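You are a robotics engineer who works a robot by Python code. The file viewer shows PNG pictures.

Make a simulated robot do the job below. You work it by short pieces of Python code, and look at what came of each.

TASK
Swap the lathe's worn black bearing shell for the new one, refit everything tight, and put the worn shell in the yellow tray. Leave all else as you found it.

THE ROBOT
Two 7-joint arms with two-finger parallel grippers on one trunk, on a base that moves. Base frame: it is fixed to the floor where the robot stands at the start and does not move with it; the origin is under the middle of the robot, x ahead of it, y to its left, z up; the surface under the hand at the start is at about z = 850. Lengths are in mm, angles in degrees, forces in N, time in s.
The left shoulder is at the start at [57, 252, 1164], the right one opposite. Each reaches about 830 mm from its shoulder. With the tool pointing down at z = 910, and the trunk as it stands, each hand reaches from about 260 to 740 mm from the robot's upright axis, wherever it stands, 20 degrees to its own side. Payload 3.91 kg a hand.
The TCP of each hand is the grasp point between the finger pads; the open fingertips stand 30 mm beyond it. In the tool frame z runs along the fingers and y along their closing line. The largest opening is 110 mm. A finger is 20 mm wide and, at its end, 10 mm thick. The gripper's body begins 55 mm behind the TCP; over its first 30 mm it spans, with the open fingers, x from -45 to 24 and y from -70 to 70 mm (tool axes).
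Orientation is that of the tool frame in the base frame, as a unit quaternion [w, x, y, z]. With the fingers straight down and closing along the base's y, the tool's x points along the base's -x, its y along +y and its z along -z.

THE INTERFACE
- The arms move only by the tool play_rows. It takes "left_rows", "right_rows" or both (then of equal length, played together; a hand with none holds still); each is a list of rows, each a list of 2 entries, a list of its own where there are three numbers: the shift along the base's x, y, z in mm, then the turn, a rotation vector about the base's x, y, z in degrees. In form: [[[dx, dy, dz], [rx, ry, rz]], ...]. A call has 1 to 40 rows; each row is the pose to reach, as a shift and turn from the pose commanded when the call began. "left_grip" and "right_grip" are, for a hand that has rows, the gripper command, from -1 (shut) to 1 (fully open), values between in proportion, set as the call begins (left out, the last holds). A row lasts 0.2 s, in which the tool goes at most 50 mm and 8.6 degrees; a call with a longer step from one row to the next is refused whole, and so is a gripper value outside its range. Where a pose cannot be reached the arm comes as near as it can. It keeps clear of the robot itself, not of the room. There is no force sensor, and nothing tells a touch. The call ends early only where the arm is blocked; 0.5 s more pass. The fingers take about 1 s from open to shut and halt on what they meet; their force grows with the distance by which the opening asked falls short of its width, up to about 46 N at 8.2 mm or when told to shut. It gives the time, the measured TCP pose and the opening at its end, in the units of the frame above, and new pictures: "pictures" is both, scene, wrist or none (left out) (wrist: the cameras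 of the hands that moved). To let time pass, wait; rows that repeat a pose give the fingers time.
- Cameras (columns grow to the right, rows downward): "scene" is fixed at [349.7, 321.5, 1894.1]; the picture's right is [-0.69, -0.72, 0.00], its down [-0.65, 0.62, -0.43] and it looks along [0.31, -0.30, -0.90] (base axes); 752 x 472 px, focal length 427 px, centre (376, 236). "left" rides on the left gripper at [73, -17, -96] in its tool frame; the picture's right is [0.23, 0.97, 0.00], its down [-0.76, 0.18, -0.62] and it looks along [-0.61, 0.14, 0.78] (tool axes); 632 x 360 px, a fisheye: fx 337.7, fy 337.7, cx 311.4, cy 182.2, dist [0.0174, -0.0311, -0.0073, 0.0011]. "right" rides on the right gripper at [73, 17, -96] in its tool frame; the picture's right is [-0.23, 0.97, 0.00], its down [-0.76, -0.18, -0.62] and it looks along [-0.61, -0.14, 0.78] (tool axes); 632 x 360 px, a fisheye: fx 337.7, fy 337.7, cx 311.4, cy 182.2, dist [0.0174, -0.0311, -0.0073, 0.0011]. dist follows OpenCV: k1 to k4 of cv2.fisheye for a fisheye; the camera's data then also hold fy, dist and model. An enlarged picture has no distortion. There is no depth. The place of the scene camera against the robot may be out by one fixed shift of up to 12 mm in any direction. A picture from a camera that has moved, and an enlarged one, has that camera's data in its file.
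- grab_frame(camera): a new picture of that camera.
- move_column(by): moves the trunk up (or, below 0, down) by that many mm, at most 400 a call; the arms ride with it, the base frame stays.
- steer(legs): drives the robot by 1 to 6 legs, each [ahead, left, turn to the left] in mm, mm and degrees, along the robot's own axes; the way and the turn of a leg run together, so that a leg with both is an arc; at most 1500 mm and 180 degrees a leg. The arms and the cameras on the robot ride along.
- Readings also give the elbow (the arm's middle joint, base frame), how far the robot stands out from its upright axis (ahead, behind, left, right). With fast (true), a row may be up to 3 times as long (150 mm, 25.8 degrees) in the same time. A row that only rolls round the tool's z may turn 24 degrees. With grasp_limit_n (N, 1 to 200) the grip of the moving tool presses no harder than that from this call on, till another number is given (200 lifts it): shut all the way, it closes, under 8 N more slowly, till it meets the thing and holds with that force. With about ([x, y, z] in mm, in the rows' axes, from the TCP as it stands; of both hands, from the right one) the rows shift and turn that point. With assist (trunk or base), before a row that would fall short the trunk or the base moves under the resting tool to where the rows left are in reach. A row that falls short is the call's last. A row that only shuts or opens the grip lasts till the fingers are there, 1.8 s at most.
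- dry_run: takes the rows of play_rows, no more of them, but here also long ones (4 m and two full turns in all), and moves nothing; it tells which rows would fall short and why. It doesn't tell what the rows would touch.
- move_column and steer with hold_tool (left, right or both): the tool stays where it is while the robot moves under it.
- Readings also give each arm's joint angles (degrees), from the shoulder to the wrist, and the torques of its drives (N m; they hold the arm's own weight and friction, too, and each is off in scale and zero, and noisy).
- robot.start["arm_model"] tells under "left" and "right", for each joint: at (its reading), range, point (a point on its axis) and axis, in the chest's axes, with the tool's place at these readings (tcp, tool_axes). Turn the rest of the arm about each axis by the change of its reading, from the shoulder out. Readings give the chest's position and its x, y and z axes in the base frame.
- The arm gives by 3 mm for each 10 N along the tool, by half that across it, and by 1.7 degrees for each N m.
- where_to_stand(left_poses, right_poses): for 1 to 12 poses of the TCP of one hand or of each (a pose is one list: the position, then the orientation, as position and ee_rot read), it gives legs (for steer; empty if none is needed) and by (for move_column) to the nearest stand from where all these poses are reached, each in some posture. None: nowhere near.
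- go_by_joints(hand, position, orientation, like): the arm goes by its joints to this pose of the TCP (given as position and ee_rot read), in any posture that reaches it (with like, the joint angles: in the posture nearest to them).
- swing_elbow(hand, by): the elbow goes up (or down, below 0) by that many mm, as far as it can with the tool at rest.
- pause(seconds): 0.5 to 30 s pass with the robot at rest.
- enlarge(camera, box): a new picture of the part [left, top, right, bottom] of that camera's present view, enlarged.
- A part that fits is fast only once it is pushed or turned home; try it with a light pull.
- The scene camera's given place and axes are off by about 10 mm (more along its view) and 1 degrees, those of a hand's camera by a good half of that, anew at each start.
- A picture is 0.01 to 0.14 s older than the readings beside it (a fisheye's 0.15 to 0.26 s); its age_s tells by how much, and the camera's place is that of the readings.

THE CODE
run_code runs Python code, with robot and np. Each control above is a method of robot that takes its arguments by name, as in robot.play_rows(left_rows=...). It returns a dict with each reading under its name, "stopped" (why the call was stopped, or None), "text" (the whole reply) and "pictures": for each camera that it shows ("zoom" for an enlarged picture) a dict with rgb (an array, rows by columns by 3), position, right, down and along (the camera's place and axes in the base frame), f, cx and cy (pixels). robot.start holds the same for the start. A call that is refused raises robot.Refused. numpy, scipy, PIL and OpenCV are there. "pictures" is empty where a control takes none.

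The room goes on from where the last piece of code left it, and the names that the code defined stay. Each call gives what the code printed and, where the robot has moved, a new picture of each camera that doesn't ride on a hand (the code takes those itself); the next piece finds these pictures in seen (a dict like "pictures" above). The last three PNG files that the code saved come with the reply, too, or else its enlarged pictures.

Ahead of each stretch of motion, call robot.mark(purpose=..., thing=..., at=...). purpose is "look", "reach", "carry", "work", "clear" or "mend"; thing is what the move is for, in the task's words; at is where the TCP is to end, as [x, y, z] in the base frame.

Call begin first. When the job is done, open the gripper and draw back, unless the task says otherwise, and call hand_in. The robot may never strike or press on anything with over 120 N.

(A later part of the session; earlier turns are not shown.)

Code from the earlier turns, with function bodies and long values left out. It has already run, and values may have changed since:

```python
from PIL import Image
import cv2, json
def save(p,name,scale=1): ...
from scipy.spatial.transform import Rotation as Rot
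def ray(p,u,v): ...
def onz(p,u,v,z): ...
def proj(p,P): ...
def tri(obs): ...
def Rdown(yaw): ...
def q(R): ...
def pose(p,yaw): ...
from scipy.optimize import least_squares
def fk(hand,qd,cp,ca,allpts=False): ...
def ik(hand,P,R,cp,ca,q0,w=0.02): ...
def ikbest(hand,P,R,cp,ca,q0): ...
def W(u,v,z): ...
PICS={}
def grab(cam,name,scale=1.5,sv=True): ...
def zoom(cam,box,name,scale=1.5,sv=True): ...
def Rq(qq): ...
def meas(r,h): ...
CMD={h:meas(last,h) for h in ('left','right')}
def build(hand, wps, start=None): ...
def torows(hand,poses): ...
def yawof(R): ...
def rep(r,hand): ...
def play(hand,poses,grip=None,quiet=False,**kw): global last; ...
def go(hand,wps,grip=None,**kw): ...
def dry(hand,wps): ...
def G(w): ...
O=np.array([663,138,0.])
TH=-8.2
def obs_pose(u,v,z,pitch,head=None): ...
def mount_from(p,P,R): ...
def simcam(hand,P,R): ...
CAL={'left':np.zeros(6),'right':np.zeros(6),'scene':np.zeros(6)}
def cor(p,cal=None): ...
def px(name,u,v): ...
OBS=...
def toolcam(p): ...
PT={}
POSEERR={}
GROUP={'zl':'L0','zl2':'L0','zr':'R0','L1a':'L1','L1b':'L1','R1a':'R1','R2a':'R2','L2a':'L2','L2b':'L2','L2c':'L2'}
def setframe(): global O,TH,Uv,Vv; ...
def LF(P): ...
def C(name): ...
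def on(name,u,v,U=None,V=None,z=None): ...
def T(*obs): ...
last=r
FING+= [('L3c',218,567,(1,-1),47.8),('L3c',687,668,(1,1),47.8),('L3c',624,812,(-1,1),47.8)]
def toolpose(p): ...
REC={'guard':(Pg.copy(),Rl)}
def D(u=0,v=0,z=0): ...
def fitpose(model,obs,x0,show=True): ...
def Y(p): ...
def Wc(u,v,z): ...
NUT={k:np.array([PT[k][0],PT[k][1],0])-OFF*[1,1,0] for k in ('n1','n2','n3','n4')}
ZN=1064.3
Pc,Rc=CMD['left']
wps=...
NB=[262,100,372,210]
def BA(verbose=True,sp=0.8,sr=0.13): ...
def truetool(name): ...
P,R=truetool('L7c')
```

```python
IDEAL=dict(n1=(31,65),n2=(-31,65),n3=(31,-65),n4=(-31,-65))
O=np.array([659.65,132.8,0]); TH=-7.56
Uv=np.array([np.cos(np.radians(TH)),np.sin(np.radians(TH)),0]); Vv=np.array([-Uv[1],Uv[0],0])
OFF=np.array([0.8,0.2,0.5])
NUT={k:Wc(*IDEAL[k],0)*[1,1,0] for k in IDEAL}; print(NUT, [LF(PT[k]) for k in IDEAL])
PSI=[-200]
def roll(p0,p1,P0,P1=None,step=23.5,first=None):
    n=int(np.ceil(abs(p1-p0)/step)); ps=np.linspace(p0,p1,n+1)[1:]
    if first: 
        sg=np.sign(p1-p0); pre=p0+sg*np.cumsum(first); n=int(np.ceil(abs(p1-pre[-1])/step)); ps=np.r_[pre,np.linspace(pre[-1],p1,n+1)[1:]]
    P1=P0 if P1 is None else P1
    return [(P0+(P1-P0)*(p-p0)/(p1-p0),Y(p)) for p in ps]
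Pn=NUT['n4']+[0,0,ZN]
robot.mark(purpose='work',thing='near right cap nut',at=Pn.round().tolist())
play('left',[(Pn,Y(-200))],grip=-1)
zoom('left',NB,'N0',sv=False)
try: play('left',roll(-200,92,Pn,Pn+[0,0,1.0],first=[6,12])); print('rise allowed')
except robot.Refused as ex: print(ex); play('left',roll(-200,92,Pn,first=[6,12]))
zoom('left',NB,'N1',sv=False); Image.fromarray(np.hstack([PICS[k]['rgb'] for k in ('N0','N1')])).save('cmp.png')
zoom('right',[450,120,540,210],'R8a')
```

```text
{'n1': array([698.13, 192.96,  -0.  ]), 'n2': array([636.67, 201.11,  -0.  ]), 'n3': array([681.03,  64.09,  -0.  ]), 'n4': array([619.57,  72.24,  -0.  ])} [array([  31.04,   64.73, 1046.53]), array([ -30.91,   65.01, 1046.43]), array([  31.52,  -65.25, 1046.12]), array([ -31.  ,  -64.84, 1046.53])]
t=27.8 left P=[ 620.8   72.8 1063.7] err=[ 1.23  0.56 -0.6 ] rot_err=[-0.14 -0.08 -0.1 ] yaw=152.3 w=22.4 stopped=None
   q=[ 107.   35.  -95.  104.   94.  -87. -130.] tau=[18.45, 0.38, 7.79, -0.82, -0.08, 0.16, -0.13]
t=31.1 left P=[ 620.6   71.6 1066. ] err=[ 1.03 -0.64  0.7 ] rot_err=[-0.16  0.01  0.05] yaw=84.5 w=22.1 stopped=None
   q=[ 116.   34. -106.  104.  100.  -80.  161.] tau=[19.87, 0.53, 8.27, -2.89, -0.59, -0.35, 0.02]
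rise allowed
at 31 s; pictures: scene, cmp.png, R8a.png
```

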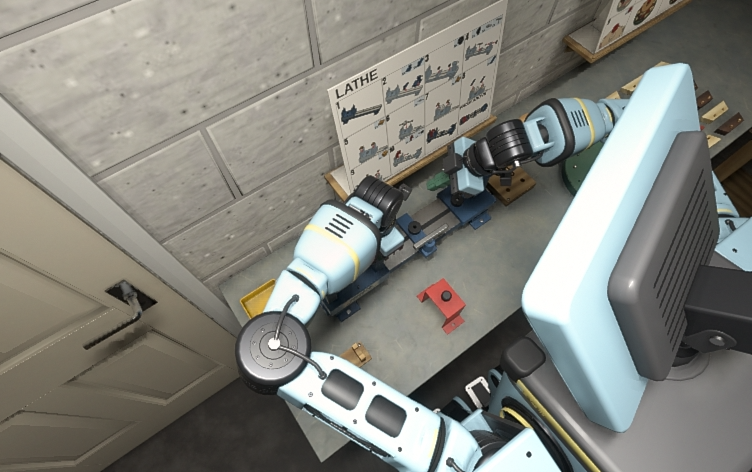

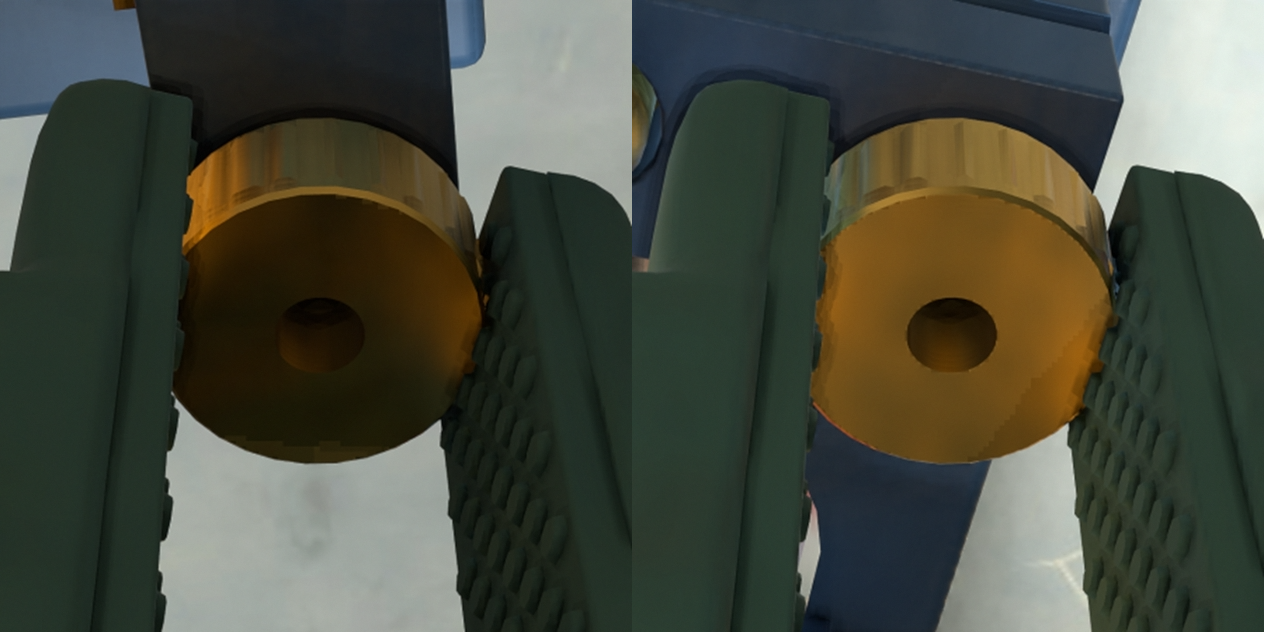

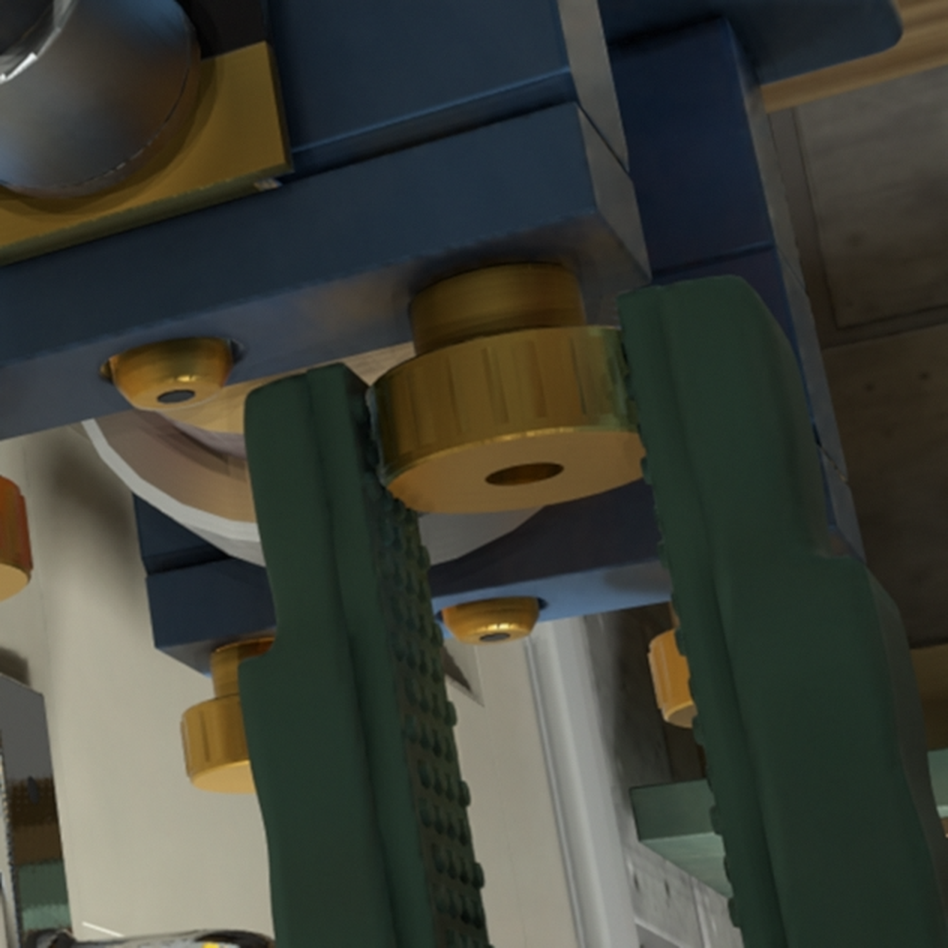

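```python
a=on('R8a',524,474,V=-65); b=on('R8a',175,396,V=-65); print(a,b,a-b)
a=on('R5a',520,628,V=-65); b=on('R5a',319,588,V=-65); print(a,b,a-b)
a=on('R2a',524,633,V=-65); b=on('R2a',322,592,V=-65); print(a,b,a-b)
print(on('R8a',582,104,V=-76.5),on('R8a',596,206,V=-76.5),on('R5a',553,417,V=-76.5),on('R5a',563,479,V=-76.5))
```

```text
[ -31.14  -65.   1048.46] [  -0.21  -65.   1031.57] [-30.94   0.    16.88]
[ -31.89  -65.   1046.73] [  -1.38  -65.   1031.  ] [-30.51   0.    15.73]
[ -30.77  -65.   1046.44] [  -0.04  -65.   1030.43] [-30.72   0.    16.01]
[ -43.59  -76.5  1016.48] [ -43.07  -76.5  1027.17] [ -43.94  -76.5  1015.78] [ -43.63  -76.5  1026.92]
at 31 s; pictures: none, as the robot has not moved
```

```python
robot.mark(purpose='work',thing='near right cap nut',at=(Pn+[0,0,4.5]).round().tolist())
play('left',[(Pn+[0,0,4.5],Y(92))])
zoom('right',[450,120,540,210],'R9a'); print(toolpose(grab('left','tmp',sv=False))[0])
```

```text
t=31.6 left P=[ 620.6   71.6 1066. ] err=[ 1.03 -0.64 -2.8 ] rot_err=[-0.16  0.01  0.05] yaw=84.5 w=22.1 stopped=None
   q=[ 116.   34. -106.  104.  100.  -80.  161.] tau=[23.95, 1.88, 10.39, -3.15, -0.24, -0.75, -0.04]
[ 620.57   71.61 1064.78]
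at 32 s; pictures: scene, R9a.png
```

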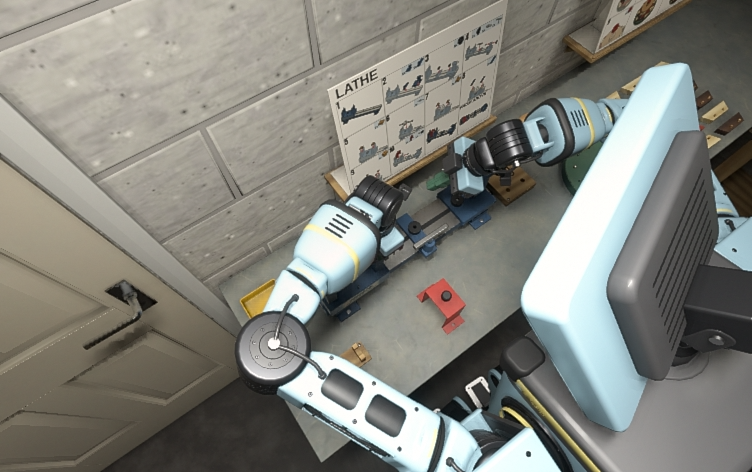

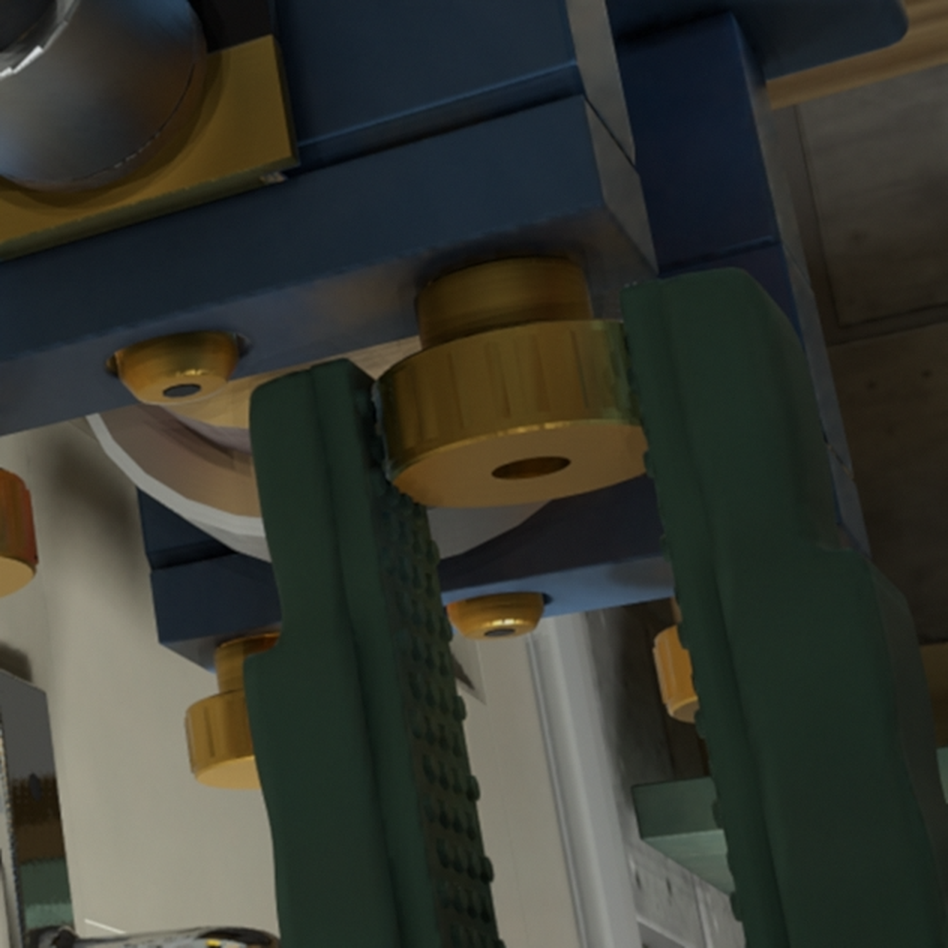

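```python
def grip(w,quiet=True,**kw): return play('left',[CMD['left']],grip=(-1 if w is None else G(w)),quiet=quiet,**kw)
def tau1(): return last['left_joint torques'][0]
def unscrew_stroke(Pn,lo,hi,z0,rise=1.1,pull=3.0):
    grip(33)
    play('left',roll(hi,lo,CMD['left'][0],Pn+[0,0,z0]),quiet=True)
    t0=tau1(); grip(None); z_a=last['left_position'][2]
    play('left',roll(lo,hi,Pn+[0,0,z0],Pn+[0,0,z0+rise+pull],first=[12]))
    print('   tau1 free',t0,'now',tau1(),'dz',last['left_position'][2]-z_a)
    return tau1()-t0
robot.mark(purpose='work',thing='near right cap nut',at=(Pn+[0,0,5]).round().tolist())
grip(33); play('left',roll(92,-228,CMD['left'][0],Pn+[0,0,1.0]))
t0=tau1(); grip(None,quiet=False)
play('left',roll(-228,95,Pn+[0,0,1.0],Pn+[0,0,5.2],first=[12]))
zoom('right',[450,120,540,210],'R9a')
```

```text
t=35.7 left P=[ 619.9   70.4 1066.2] err=[ 0.33 -1.84  0.9 ] rot_err=[ 0.1  -0.05  0.02] yaw=124.5 w=33.3 stopped=None
   q=[ 107.   35.  -94.  103.   94.  -88. -158.] tau=[17.87, 0.13, 7.62, -1.02, -0.13, -0.01, -0.06]
t=36.2 left P=[ 619.7   70.3 1066.2] err=[ 0.13 -1.94  0.9 ] rot_err=[ 0.15  0.05 -0.13] yaw=124.3 w=22.3 stopped=None
   q=[ 107.   35.  -94.  103.   94.  -88. -158.] tau=[18.51, 0.64, 7.88, -1.18, -0.32, -0.04, 0.07]
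t=39.7 left P=[ 619.    71.6 1067.7] err=[-0.57 -0.64 -1.8 ] rot_err=[ 0.08 -0.08 -0.03] yaw=87.4 w=22.3 stopped=None
   q=[ 116.   34. -106.  104.  100.  -80.  164.] tau=[20.58, 0.52, 9.57, -2.07, -0.23, 0.01, -0.03]
at 40 s; pictures: scene, R9a.png
```

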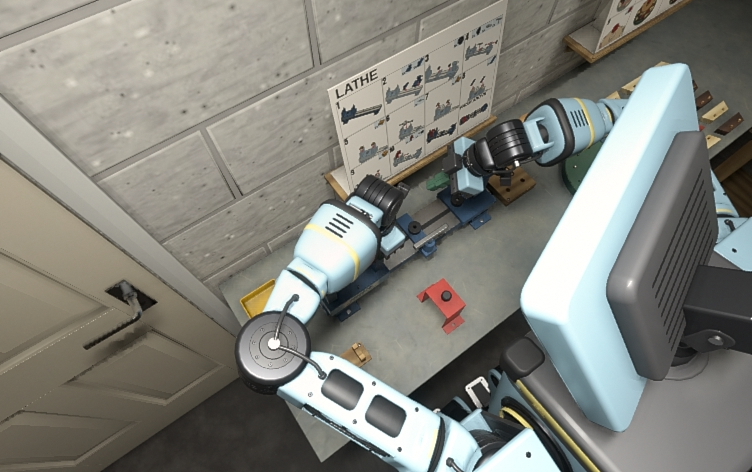

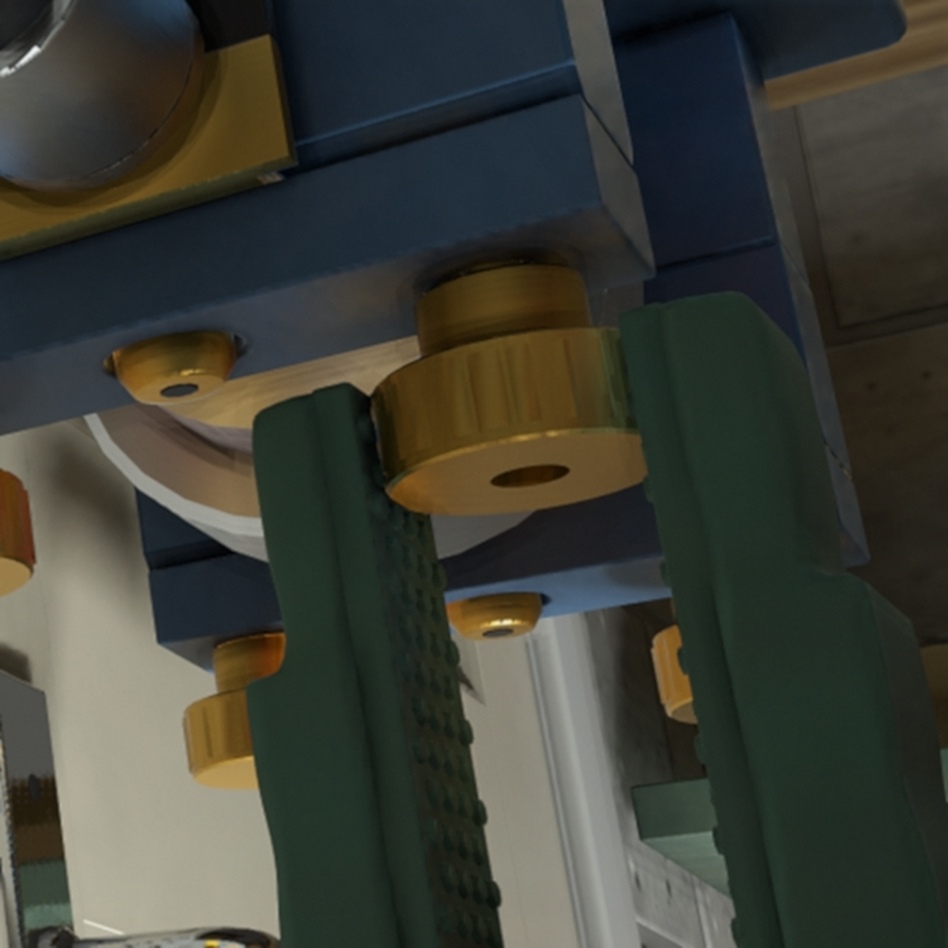

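```python
def unscrew_stroke(Pn,lo,hi,z0,pull=4.0,wind=True):
    if wind:
        grip(33); play('left',roll(hi,lo,CMD['left'][0],Pn+[0,0,z0]),quiet=True)
    t0=tau1(); grip(None); rise=(hi-lo)/360
    play('left',roll(lo,hi,Pn+[0,0,z0],Pn+[0,0,z0+rise+pull],first=[12] if wind else [6,12]))
    ez=0.5*(last['left_position'][2]+toolpose(grab('left','tmp',sv=False))[0][2])-CMD['left'][0][2]
    print('   tau1 before',t0,'now',tau1(),'ez',round(ez,2))
    return ez
tot=615
robot.mark(purpose='work',thing='near right cap nut',at=(Pn+[0,0,7]).round().tolist())
ez=unscrew_stroke(Pn,-228,95,tot/360-0.5); tot+=323
zoom('right',[450,120,540,210],'R9a')
```

```text
t=47.5 left P=[ 619.8   72.7 1066.1] err=[ 0.23  0.46 -4.31] rot_err=[-0.08  0.08 -0.03] yaw=87.4 w=22.1 stopped=None
   q=[ 115.   34. -105.  104.   99.  -80.  164.] tau=[23.53, 0.23, 11.46, -3.13, -0.19, 0.02, 0.09]
   tau1 before 18.48 now 23.53 ez -4.05
at 48 s; pictures: scene, R9a.png
```

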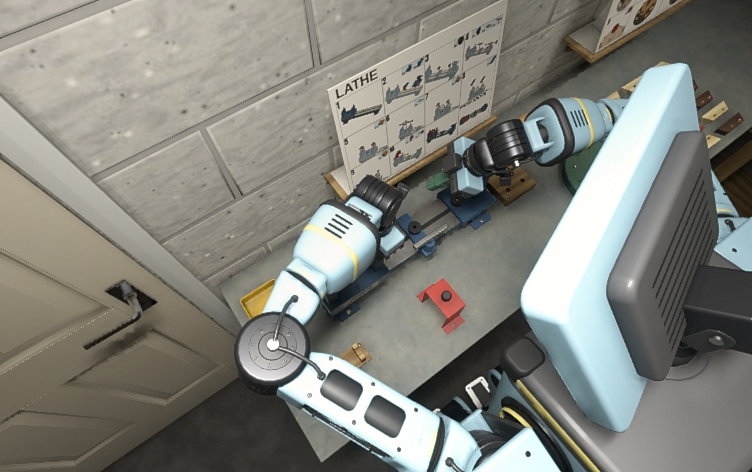

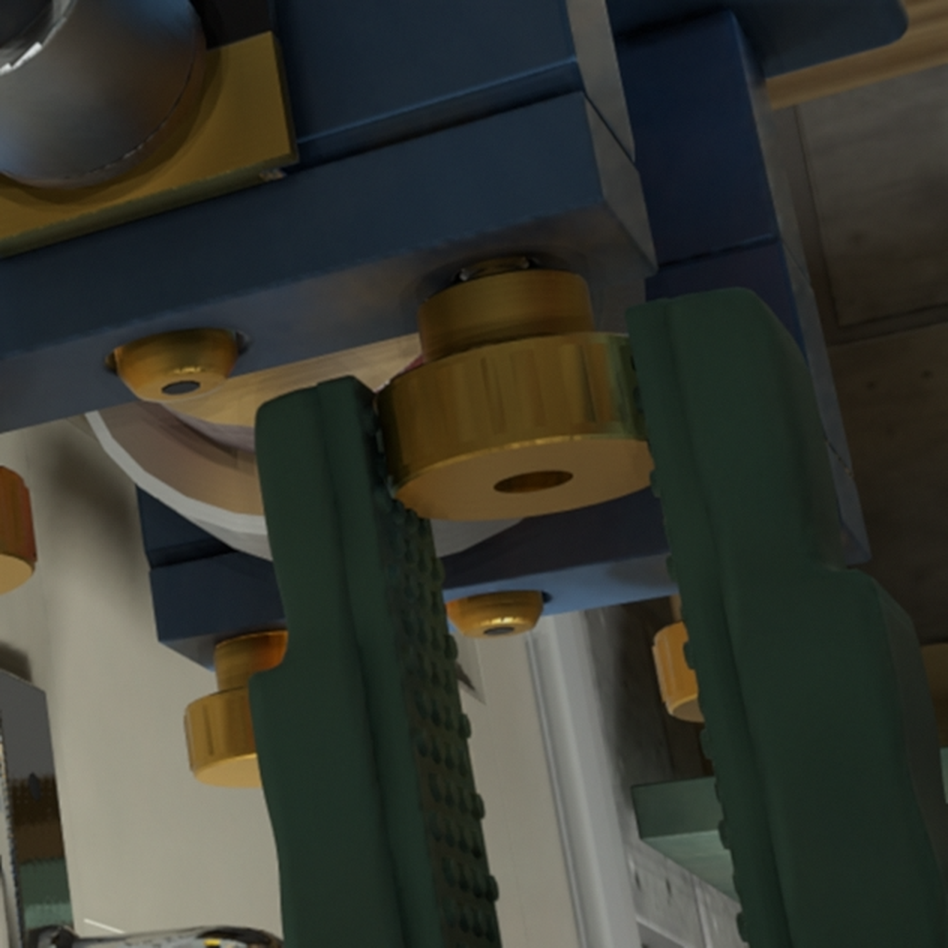

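```python
for i in range(3):
    robot.mark(purpose='work',thing='near right cap nut',at=(Pn+[0,0,tot/360+4.4]).round().tolist())
    ez=unscrew_stroke(Pn,-228,95,tot/360-0.5); tot+=323
    if ez>-2 or last['stopped']: break
print(tot/360)
zoom('right',[450,120,540,210],'R9a'); zoom('left',NB,'N2')
```

```text
t=55.7 left P=[ 620.1   72.3 1067.2] err=[ 0.53  0.06 -4.1 ] rot_err=[0.   0.16 0.13] yaw=87.6 w=22.0 stopped=None
   q=[ 116.   34. -105.  104.  100.  -80.  164.] tau=[23.46, 0.68, 11.4, -3.18, -0.26, -0.11, -0.1]
   tau1 before 18.49 now 23.46 ez -4.46
t=63.8 left P=[ 618.6   72.  1070.8] err=[-0.97 -0.24 -1.4 ] rot_err=[-0.24  0.09 -0.03] yaw=87.4 w=22.0 stopped=None
   q=[ 116.   34. -105.  104.  100.  -80.  164.] tau=[18.83, -0.38, 7.29, -2.07, 0.01, 0.0, -0.07]
   tau1 before 18.47 now 18.83 ez -1.31
4.4
at 64 s; pictures: scene, R9a.png, N2.png
```

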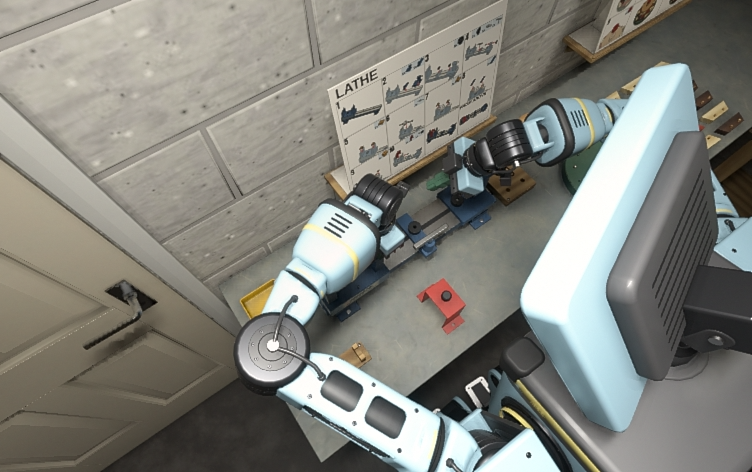

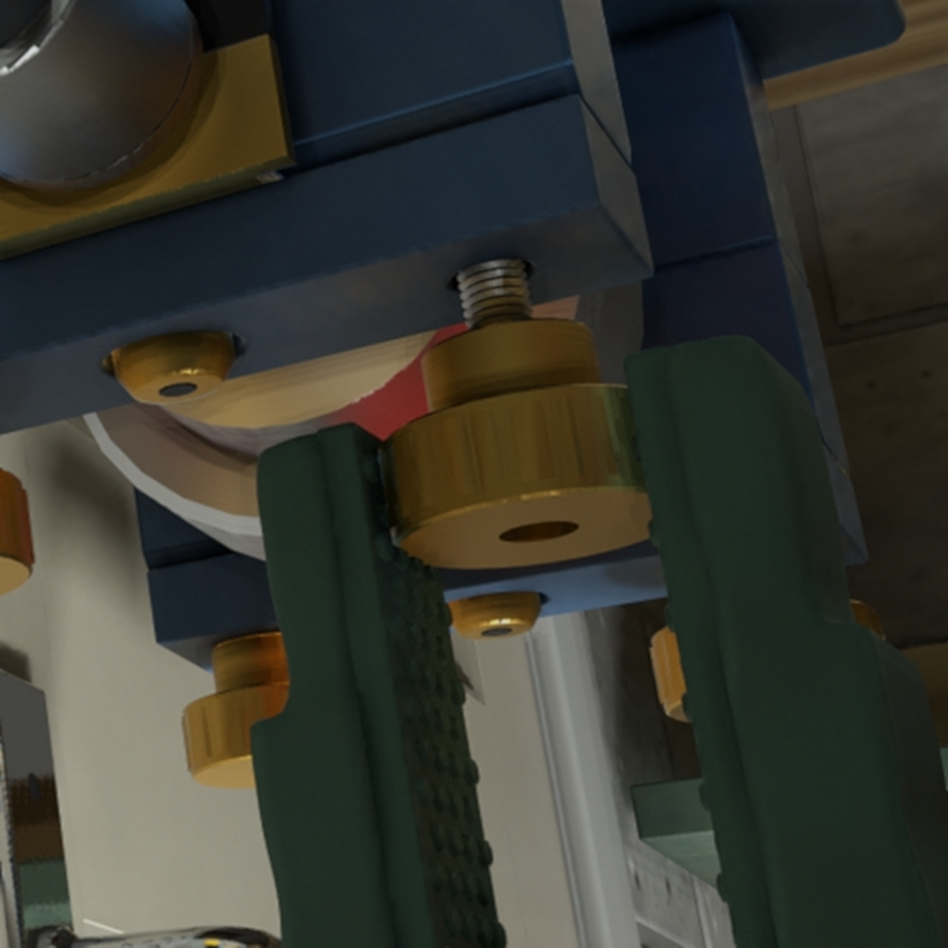

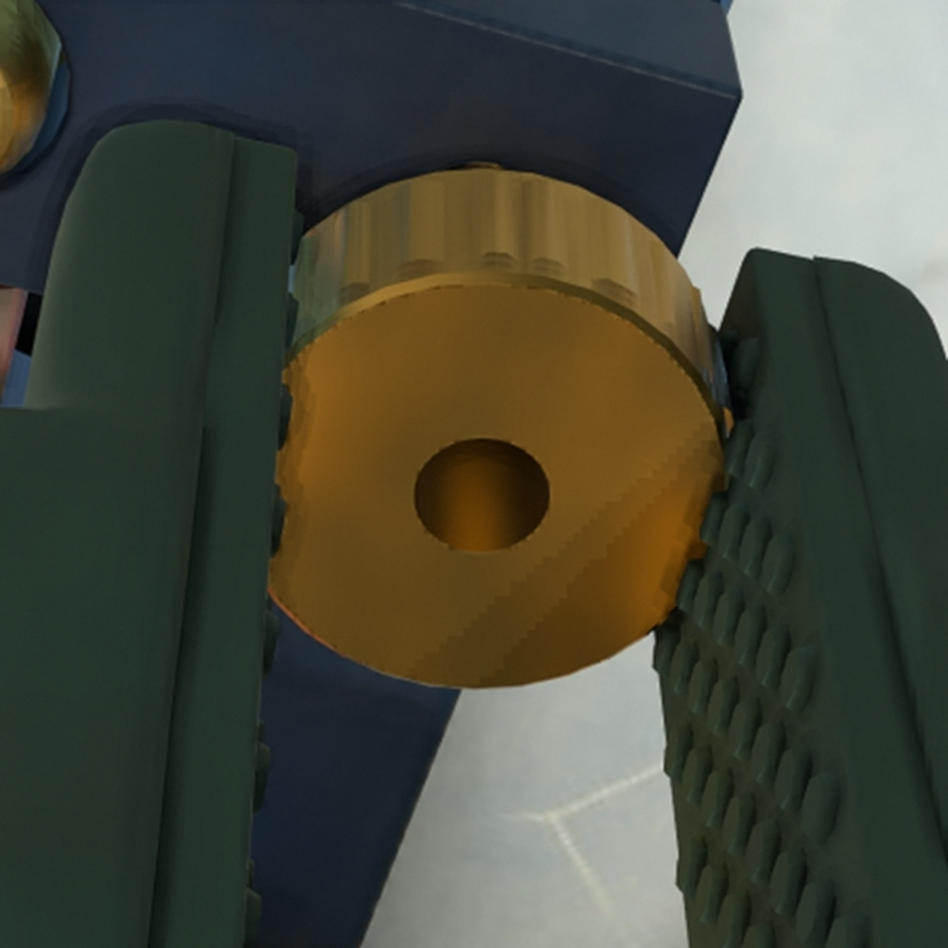

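```python
S0=dict(robot.start['pictures']['scene']); S0['cam']='scene'
for uv in [(518.4,297.2),(535.6,279.4),(526.7,305.1),(516.5,319.8),(539.5,341)]:
    print(uv,[(onz(cor(S0),*uv,z)-[299.2,-3.7,1152.7]).round(0).tolist() for z in (1220,1250,1280)])
SLOT=dict(n4=(-122,-88),n3=(-122,-44),n2=(-122,0),n1=(-122,44))
ZP=887.4
def blend(P0,p0,pts,p1,step=38,frac=0.75,rs=8.3):
    # smooth path through corner points (Chaikin-rounded), yaw p0->p1 finished at `frac` of the way
    pl=[np.array(P0,float)]+[np.array(x,float) for x in pts]
    for _ in range(3):
        nw=[pl[0]]
        for i in range(1,len(pl)-1):
            a,b,c=pl[i-1],pl[i],pl[i+1]
            la,lc=np.linalg.norm(a-b),np.linalg.norm(c-b)
            nw+=[b+(a-b)*min(0.3,14/max(la,1e-6)),b+(c-b)*min(0.3,14/max(lc,1e-6))]
        pl=nw+[pl[-1]]
    pl=np.array(pl); s=np.r_[0,np.cumsum(np.linalg.norm(np.diff(pl,axis=0),axis=1))]
    n=max(2,int(np.ceil(1.2*s[-1]/step)),int(np.ceil(abs(p1-p0)/rs/frac)))
    out=[]
    for i in range(1,n+1):
        t=i/n; e=0.6*t+0.4*(3*t*t-2*t**3)
        out.append((np.array([np.interp(e*s[-1],s,pl[:,k]) for k in range(3)]),Y(p0+(p1-p0)*min(1,t/frac))))
    return out
def line(P0,P1,psi,step):
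    n=max(1,int(np.ceil(np.linalg.norm(P1-P0)/step-1e-6))); return [(P0+(P1-P0)*i/n,Y(psi)) for i in range(1,n+1)]
def park_nut(k,psi,label):
    Pc=CMD['left'][0]; up=NUT[k]+[0,0,1094]; tgt=Wc(*SLOT[k],0)*[1,1,0]+[0,0,ZP]
    poses=line(Pc,up-[0,0,8],psi,8)
    poses+=blend(up-[0,0,8],psi,[up+[0,0,8],tgt*[1,1,0]+[0,0,1100],tgt+[0,0,14]],0,frac=0.7)
    poses+=line(tgt+[0,0,14],tgt,0,5)
    t=robot.dry_run(left_rows=torows('left',poses))['text']; print(len(poses),t)
    if 'short' in t: return
    robot.mark(purpose='carry',thing=label,at=tgt.round().tolist())
    play('left',poses); REC[k]=tgt
park_nut('n4',95,'near right cap nut')
zoom('left',NB,'N3'); grab('left','L8')
```

```text
(518.4, 297.2) [[44.0, 16.0, 67.0], [45.0, 30.0, 97.0], [45.0, 45.0, 127.0]]
(535.6, 279.4) [[44.0, -29.0, 67.0], [45.0, -13.0, 97.0], [45.0, 3.0, 127.0]]
(526.7, 305.1) [[27.0, 17.0, 67.0], [28.0, 31.0, 97.0], [29.0, 45.0, 127.0]]
(516.5, 319.8) [[23.0, 48.0, 67.0], [24.0, 61.0, 97.0], [25.0, 74.0, 127.0]]
(539.5, 341) [[-23.0, 48.0, 67.0], [-20.0, 61.0, 97.0], [-17.0, 74.0, 127.0]]
22 every row is in reach
t=68.5 left P=[526.4  60.3 888.4] err=[ 0.07 -1.12  1.  ] rot_err=[-0.11  0.12 -0.12] yaw=-7.7 w=22.0 stopped=None
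   q=[  97.   30. -114.  114.   74.  -68.   89.] tau=[16.5, -0.03, 6.48, 0.62, -0.12, -0.02, 0.03]
at 68 s; pictures: scene, N3.png, L8.png
```

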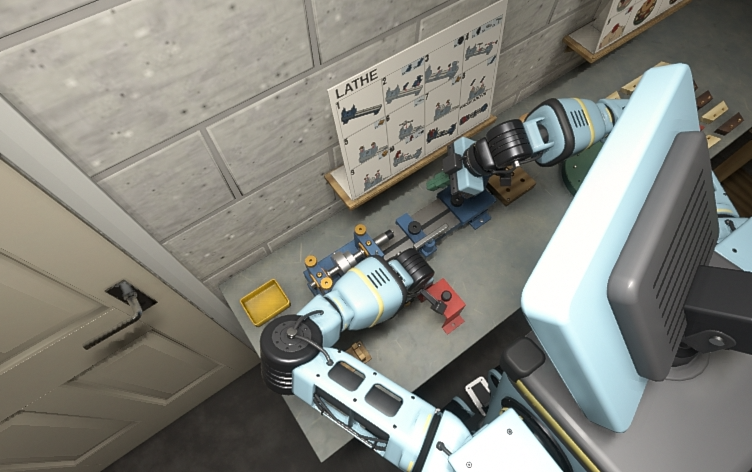

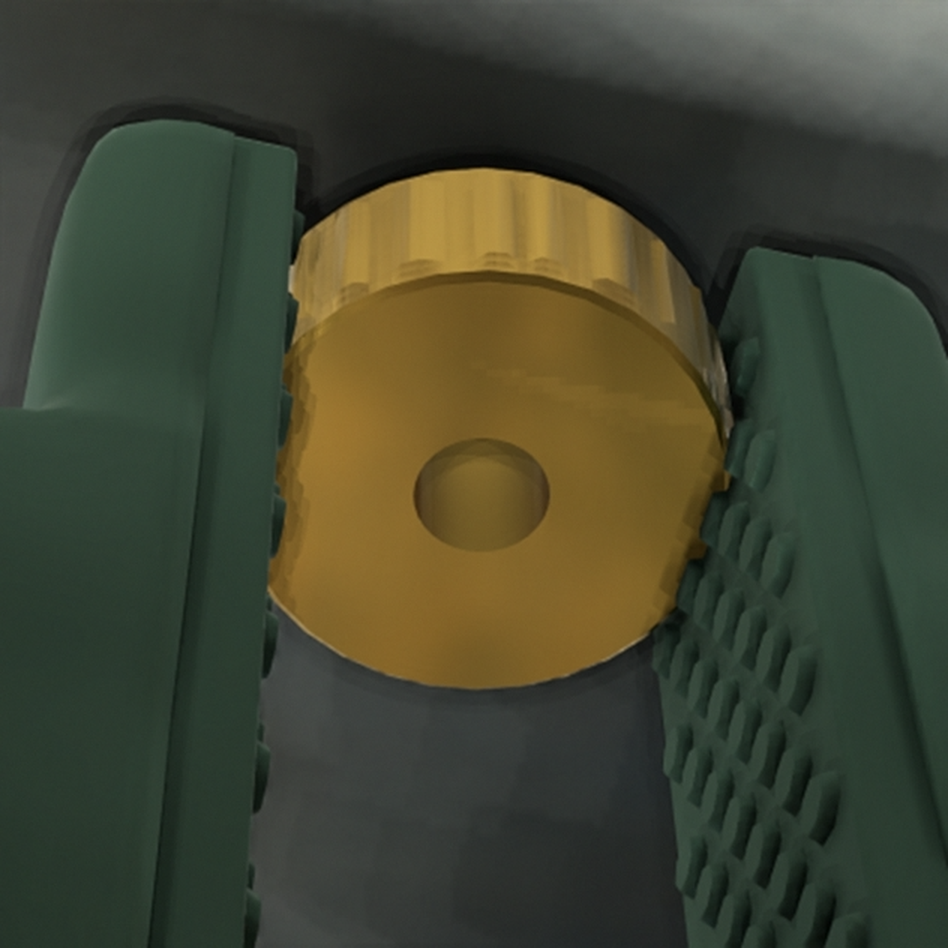

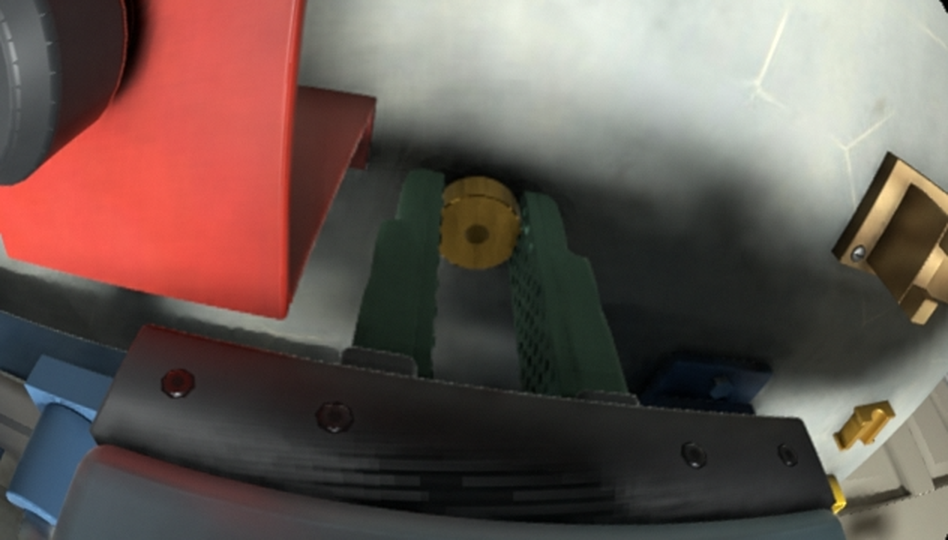

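```python
def reach_nut(k,psi,label,prev):
    Pc=CMD['left'][0]
    robot.mark(purpose='clear',thing=prev,at=(Pc+[0,0,40]).round().tolist()); grip(35)
    Pn=NUT[k]+[0,0,ZN-0.5]
    poses=line(Pc,Pc+[0,0,20],0,12)
    poses+=blend(Pc+[0,0,20],0,[Pc*[1,1,0]+[0,0,1102],NUT[k]+[0,0,1102],Pn+[0,0,18]],psi,frac=0.9)
    poses+=line(Pn+[0,0,18],Pn,psi,9)
    t=robot.dry_run(left_rows=torows('left',poses))['text']; print(len(poses),t)
    if 'short' in t: return
    robot.mark(purpose='reach',thing=label,at=Pn.round().tolist())
    play('left',poses)
reach_nut('n3',-70,'far right cap nut','near right cap nut')
zoom('left',NB,'N4'); grab('right','R10')
Pn=NUT['n3']+[0,0,ZN]
print(robot.dry_run(left_rows=torows('left',roll(-70,105,Pn)+roll(105,-160,Pn)))['text'])
```

```text
16 every row is in reach
t=72.6 left P=[ 681.9   63.6 1065.2] err=[ 0.87 -0.49  1.4 ] rot_err=[-0.02  0.16 -0.1 ] yaw=-77.7 w=35.2 stopped=None
   q=[110.  29. -99.  87.  97. -85. -11.] tau=[19.81, 0.56, 7.74, -1.25, -0.15, 0.07, 0.08]
every row is in reach
at 73 s; pictures: scene, N4.png, R10.png
```

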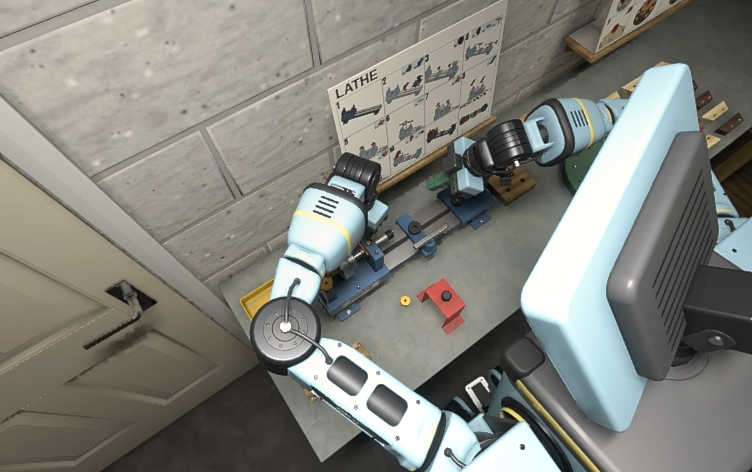

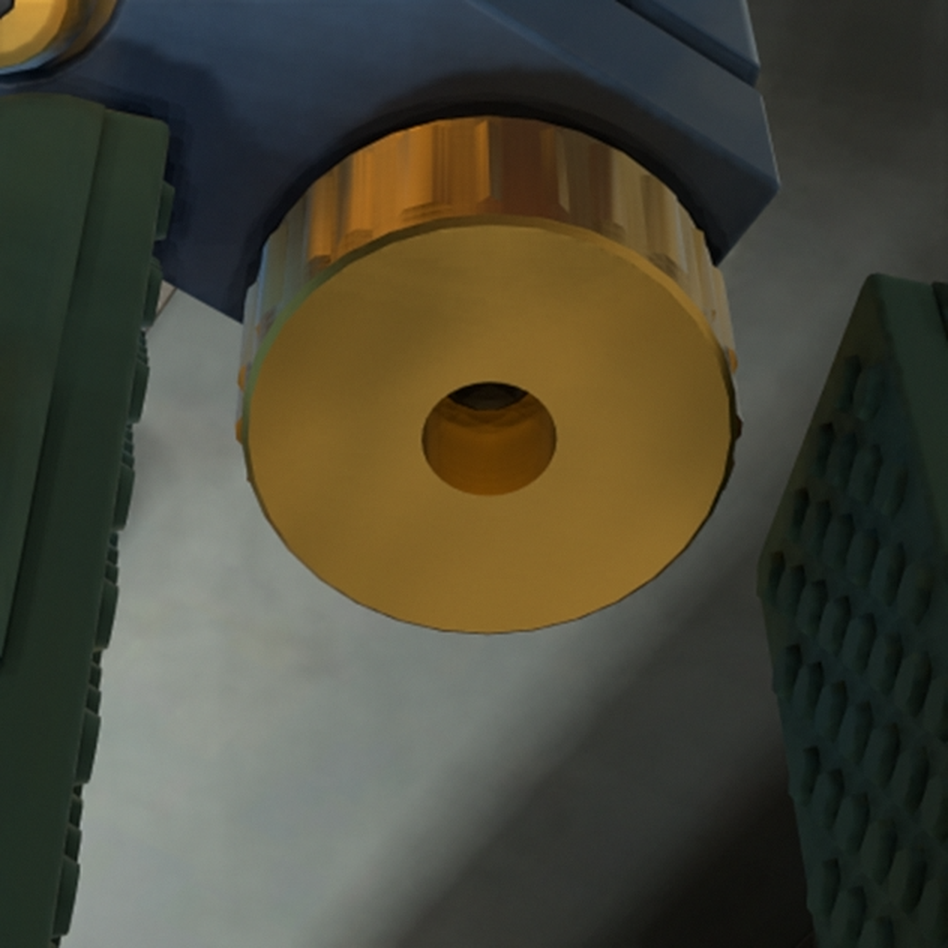

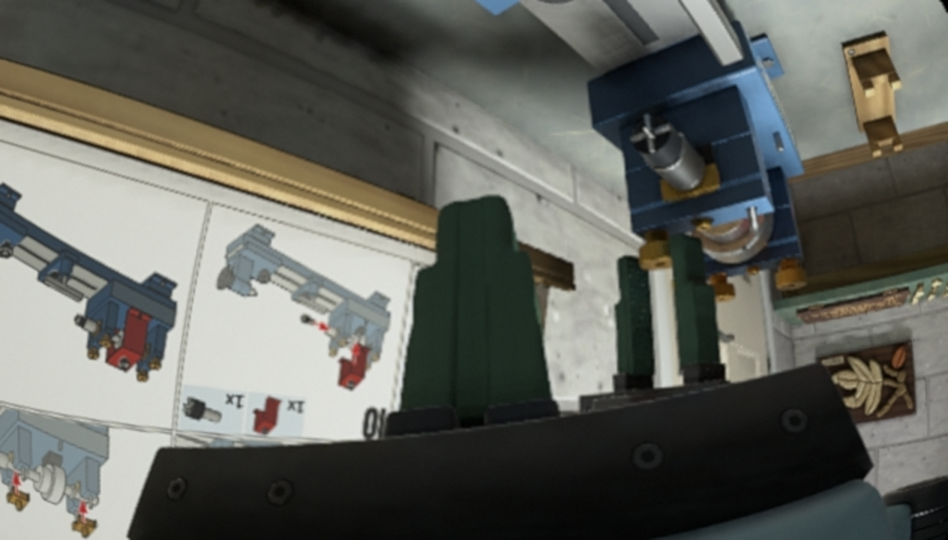

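```python
from scipy.ndimage import map_coordinates, gaussian_filter
from scipy.optimize import minimize
def TC(name): return cor(toolcam(PICS[name]))
def ont(name,u,v,z):
    o,d=ray(TC(name),*px(name,u,v)); return o+d*(z-o[2])/d[2]
def edge_score(img,pts,nrm):
    a=np.stack([map_coordinates(img[...,c],[(pts+nrm)[:,1],(pts+nrm)[:,0]],order=1,mode='nearest') for c in range(3)],1)
    b=np.stack([map_coordinates(img[...,c],[(pts-nrm)[:,1],(pts-nrm)[:,0]],order=1,mode='nearest') for c in range(3)],1)
    return np.sqrt(np.linalg.norm(a-b,axis=1))
def curve_pts(cam,P):
    u=proj(cam,P); t=np.gradient(u,axis=0); t/=np.linalg.norm(t,axis=1)[:,None]; return u,np.stack([t[:,1],-t[:,0]],1)
RN,RH=12.45,3.4
def nut_tool(name,x0=(0,0,18),rng_=4,free_r=False,draw=None):
    cam=TC(name); im=np.sqrt(PICS[name]['rgb'].astype(float))
    a=np.linspace(0,2*np.pi,60,endpoint=False); far=np.radians(np.linspace(180-13-52,180-13+52,40))
    def curves(x):
        rn,rh=(x[3],x[4]) if len(x)>3 else (RN,RH)
        return [np.c_[x[0]+rh*np.cos(a),x[1]+rh*np.sin(a),np.full(60,x[2])],np.c_[x[0]+rn*np.cos(far),x[1]+rn*np.sin(far),np.full(40,x[2])]]
    def sc(x,img,h): return -sum(edge_score(img,u,n*h).mean() for u,n in (curve_pts(cam,c) for c in curves(x)))
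    i1=gaussian_filter(im,(2.5,2.5,0)); i2=gaussian_filter(im,(0.8,0.8,0))
    g=np.arange(-rng_,rng_+.01,0.35)
    best=min(((sc([x0[0]+i,x0[1]+j,x0[2]],i1,3),i,j) for i in g for j in g))
    x=np.array([x0[0]+best[1],x0[1]+best[2],x0[2]])
    def opt(x,img,h,dims):
        def ff(y): z=x.copy(); z[dims]=y; return sc(z,img,h)
        s=minimize(ff,x[dims],method='Nelder-Mead',options=dict(initial_simplex=x[dims]+np.vstack([np.zeros(len(dims)),0.15*np.eye(len(dims))]),xatol=0.005,fatol=1e-4)); z=x.copy(); z[dims]=s.x; return z,s.fun
    x,_=opt(x,i1,3,[0,1])
    if free_r: x=np.r_[x,RN,RH]; x,_=opt(x,i1,3,[0,1,3,4]); x,f=opt(x,i2,1.5,[0,1,3,4])
    else: x,f=opt(x,i2,1.5,[0,1])
    if draw:
        o=PICS[name]['rgb'].copy()
        for c in curves(x):
            for u in proj(cam,c): cv2.circle(o,(int(round(u[0])),int(round(u[1]))),1,(255,0,0),-1)
        Image.fromarray(o).save(draw)
    return x,round(f,2)
print(nut_tool('L7c',(0,0,18),free_r=True,draw='a.png'),nut_tool('N2',(0,0,17.7),free_r=True),nut_tool('N4',(0,0,18),free_r=True,draw='b.png'))
print(ont('N4',489,438,18),ont('N4',489,438,19),toolpose(PICS['N4'])[0],CMD['left'][0])
```

```text
(array([-0.97, -0.32, 18.  , 12.08,  3.36]), np.float64(-4.68)) (array([-0.41, -0.08, 17.7 , 12.12,  3.35]), np.float64(-4.57)) (array([ 2.68, -0.44, 18.  , 11.9 ,  3.27]), np.float64(-4.36))
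[ 2.75 -0.46 18.  ] [ 2.13 -0.28 19.  ] [ 682.04   63.62 1064.1 ] [ 681.03   64.09 1063.8 ]
at 73 s; pictures: a.png, b.png
```

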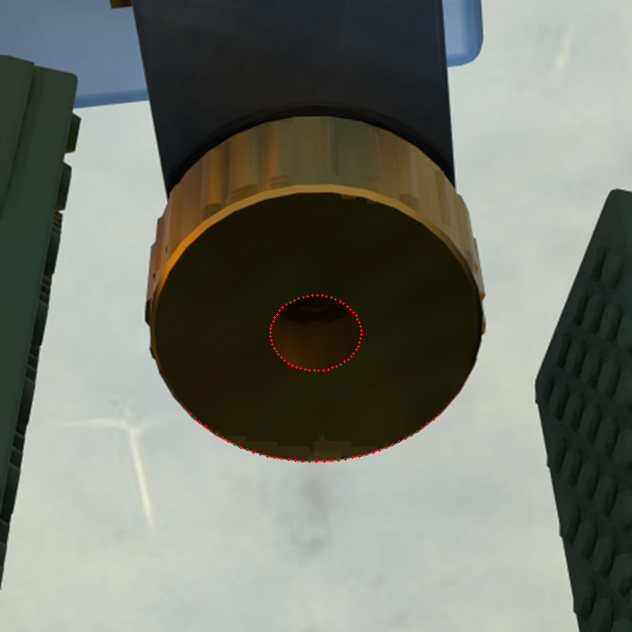

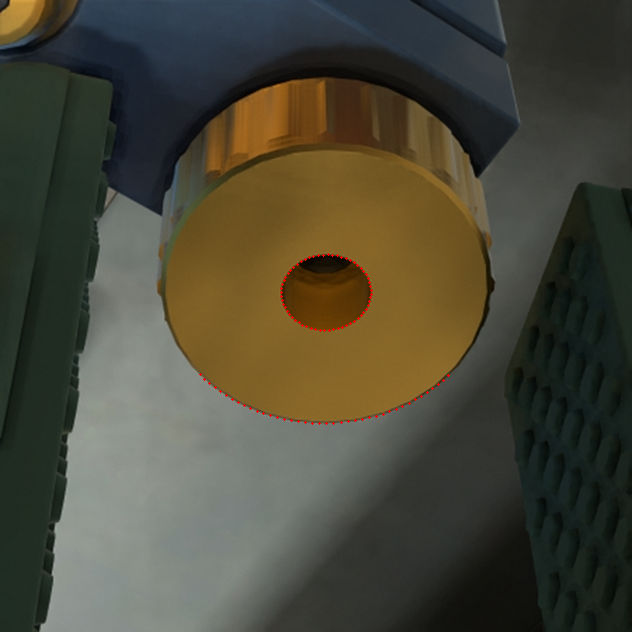

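```python
zoom('right',[405,130,495,220],'R10a'); grab('left','L9',2); zoom('left',[150,0,400,200],'L9a')
```

```text
at 73 s; pictures: R10a.png, L9.png, L9a.png
```

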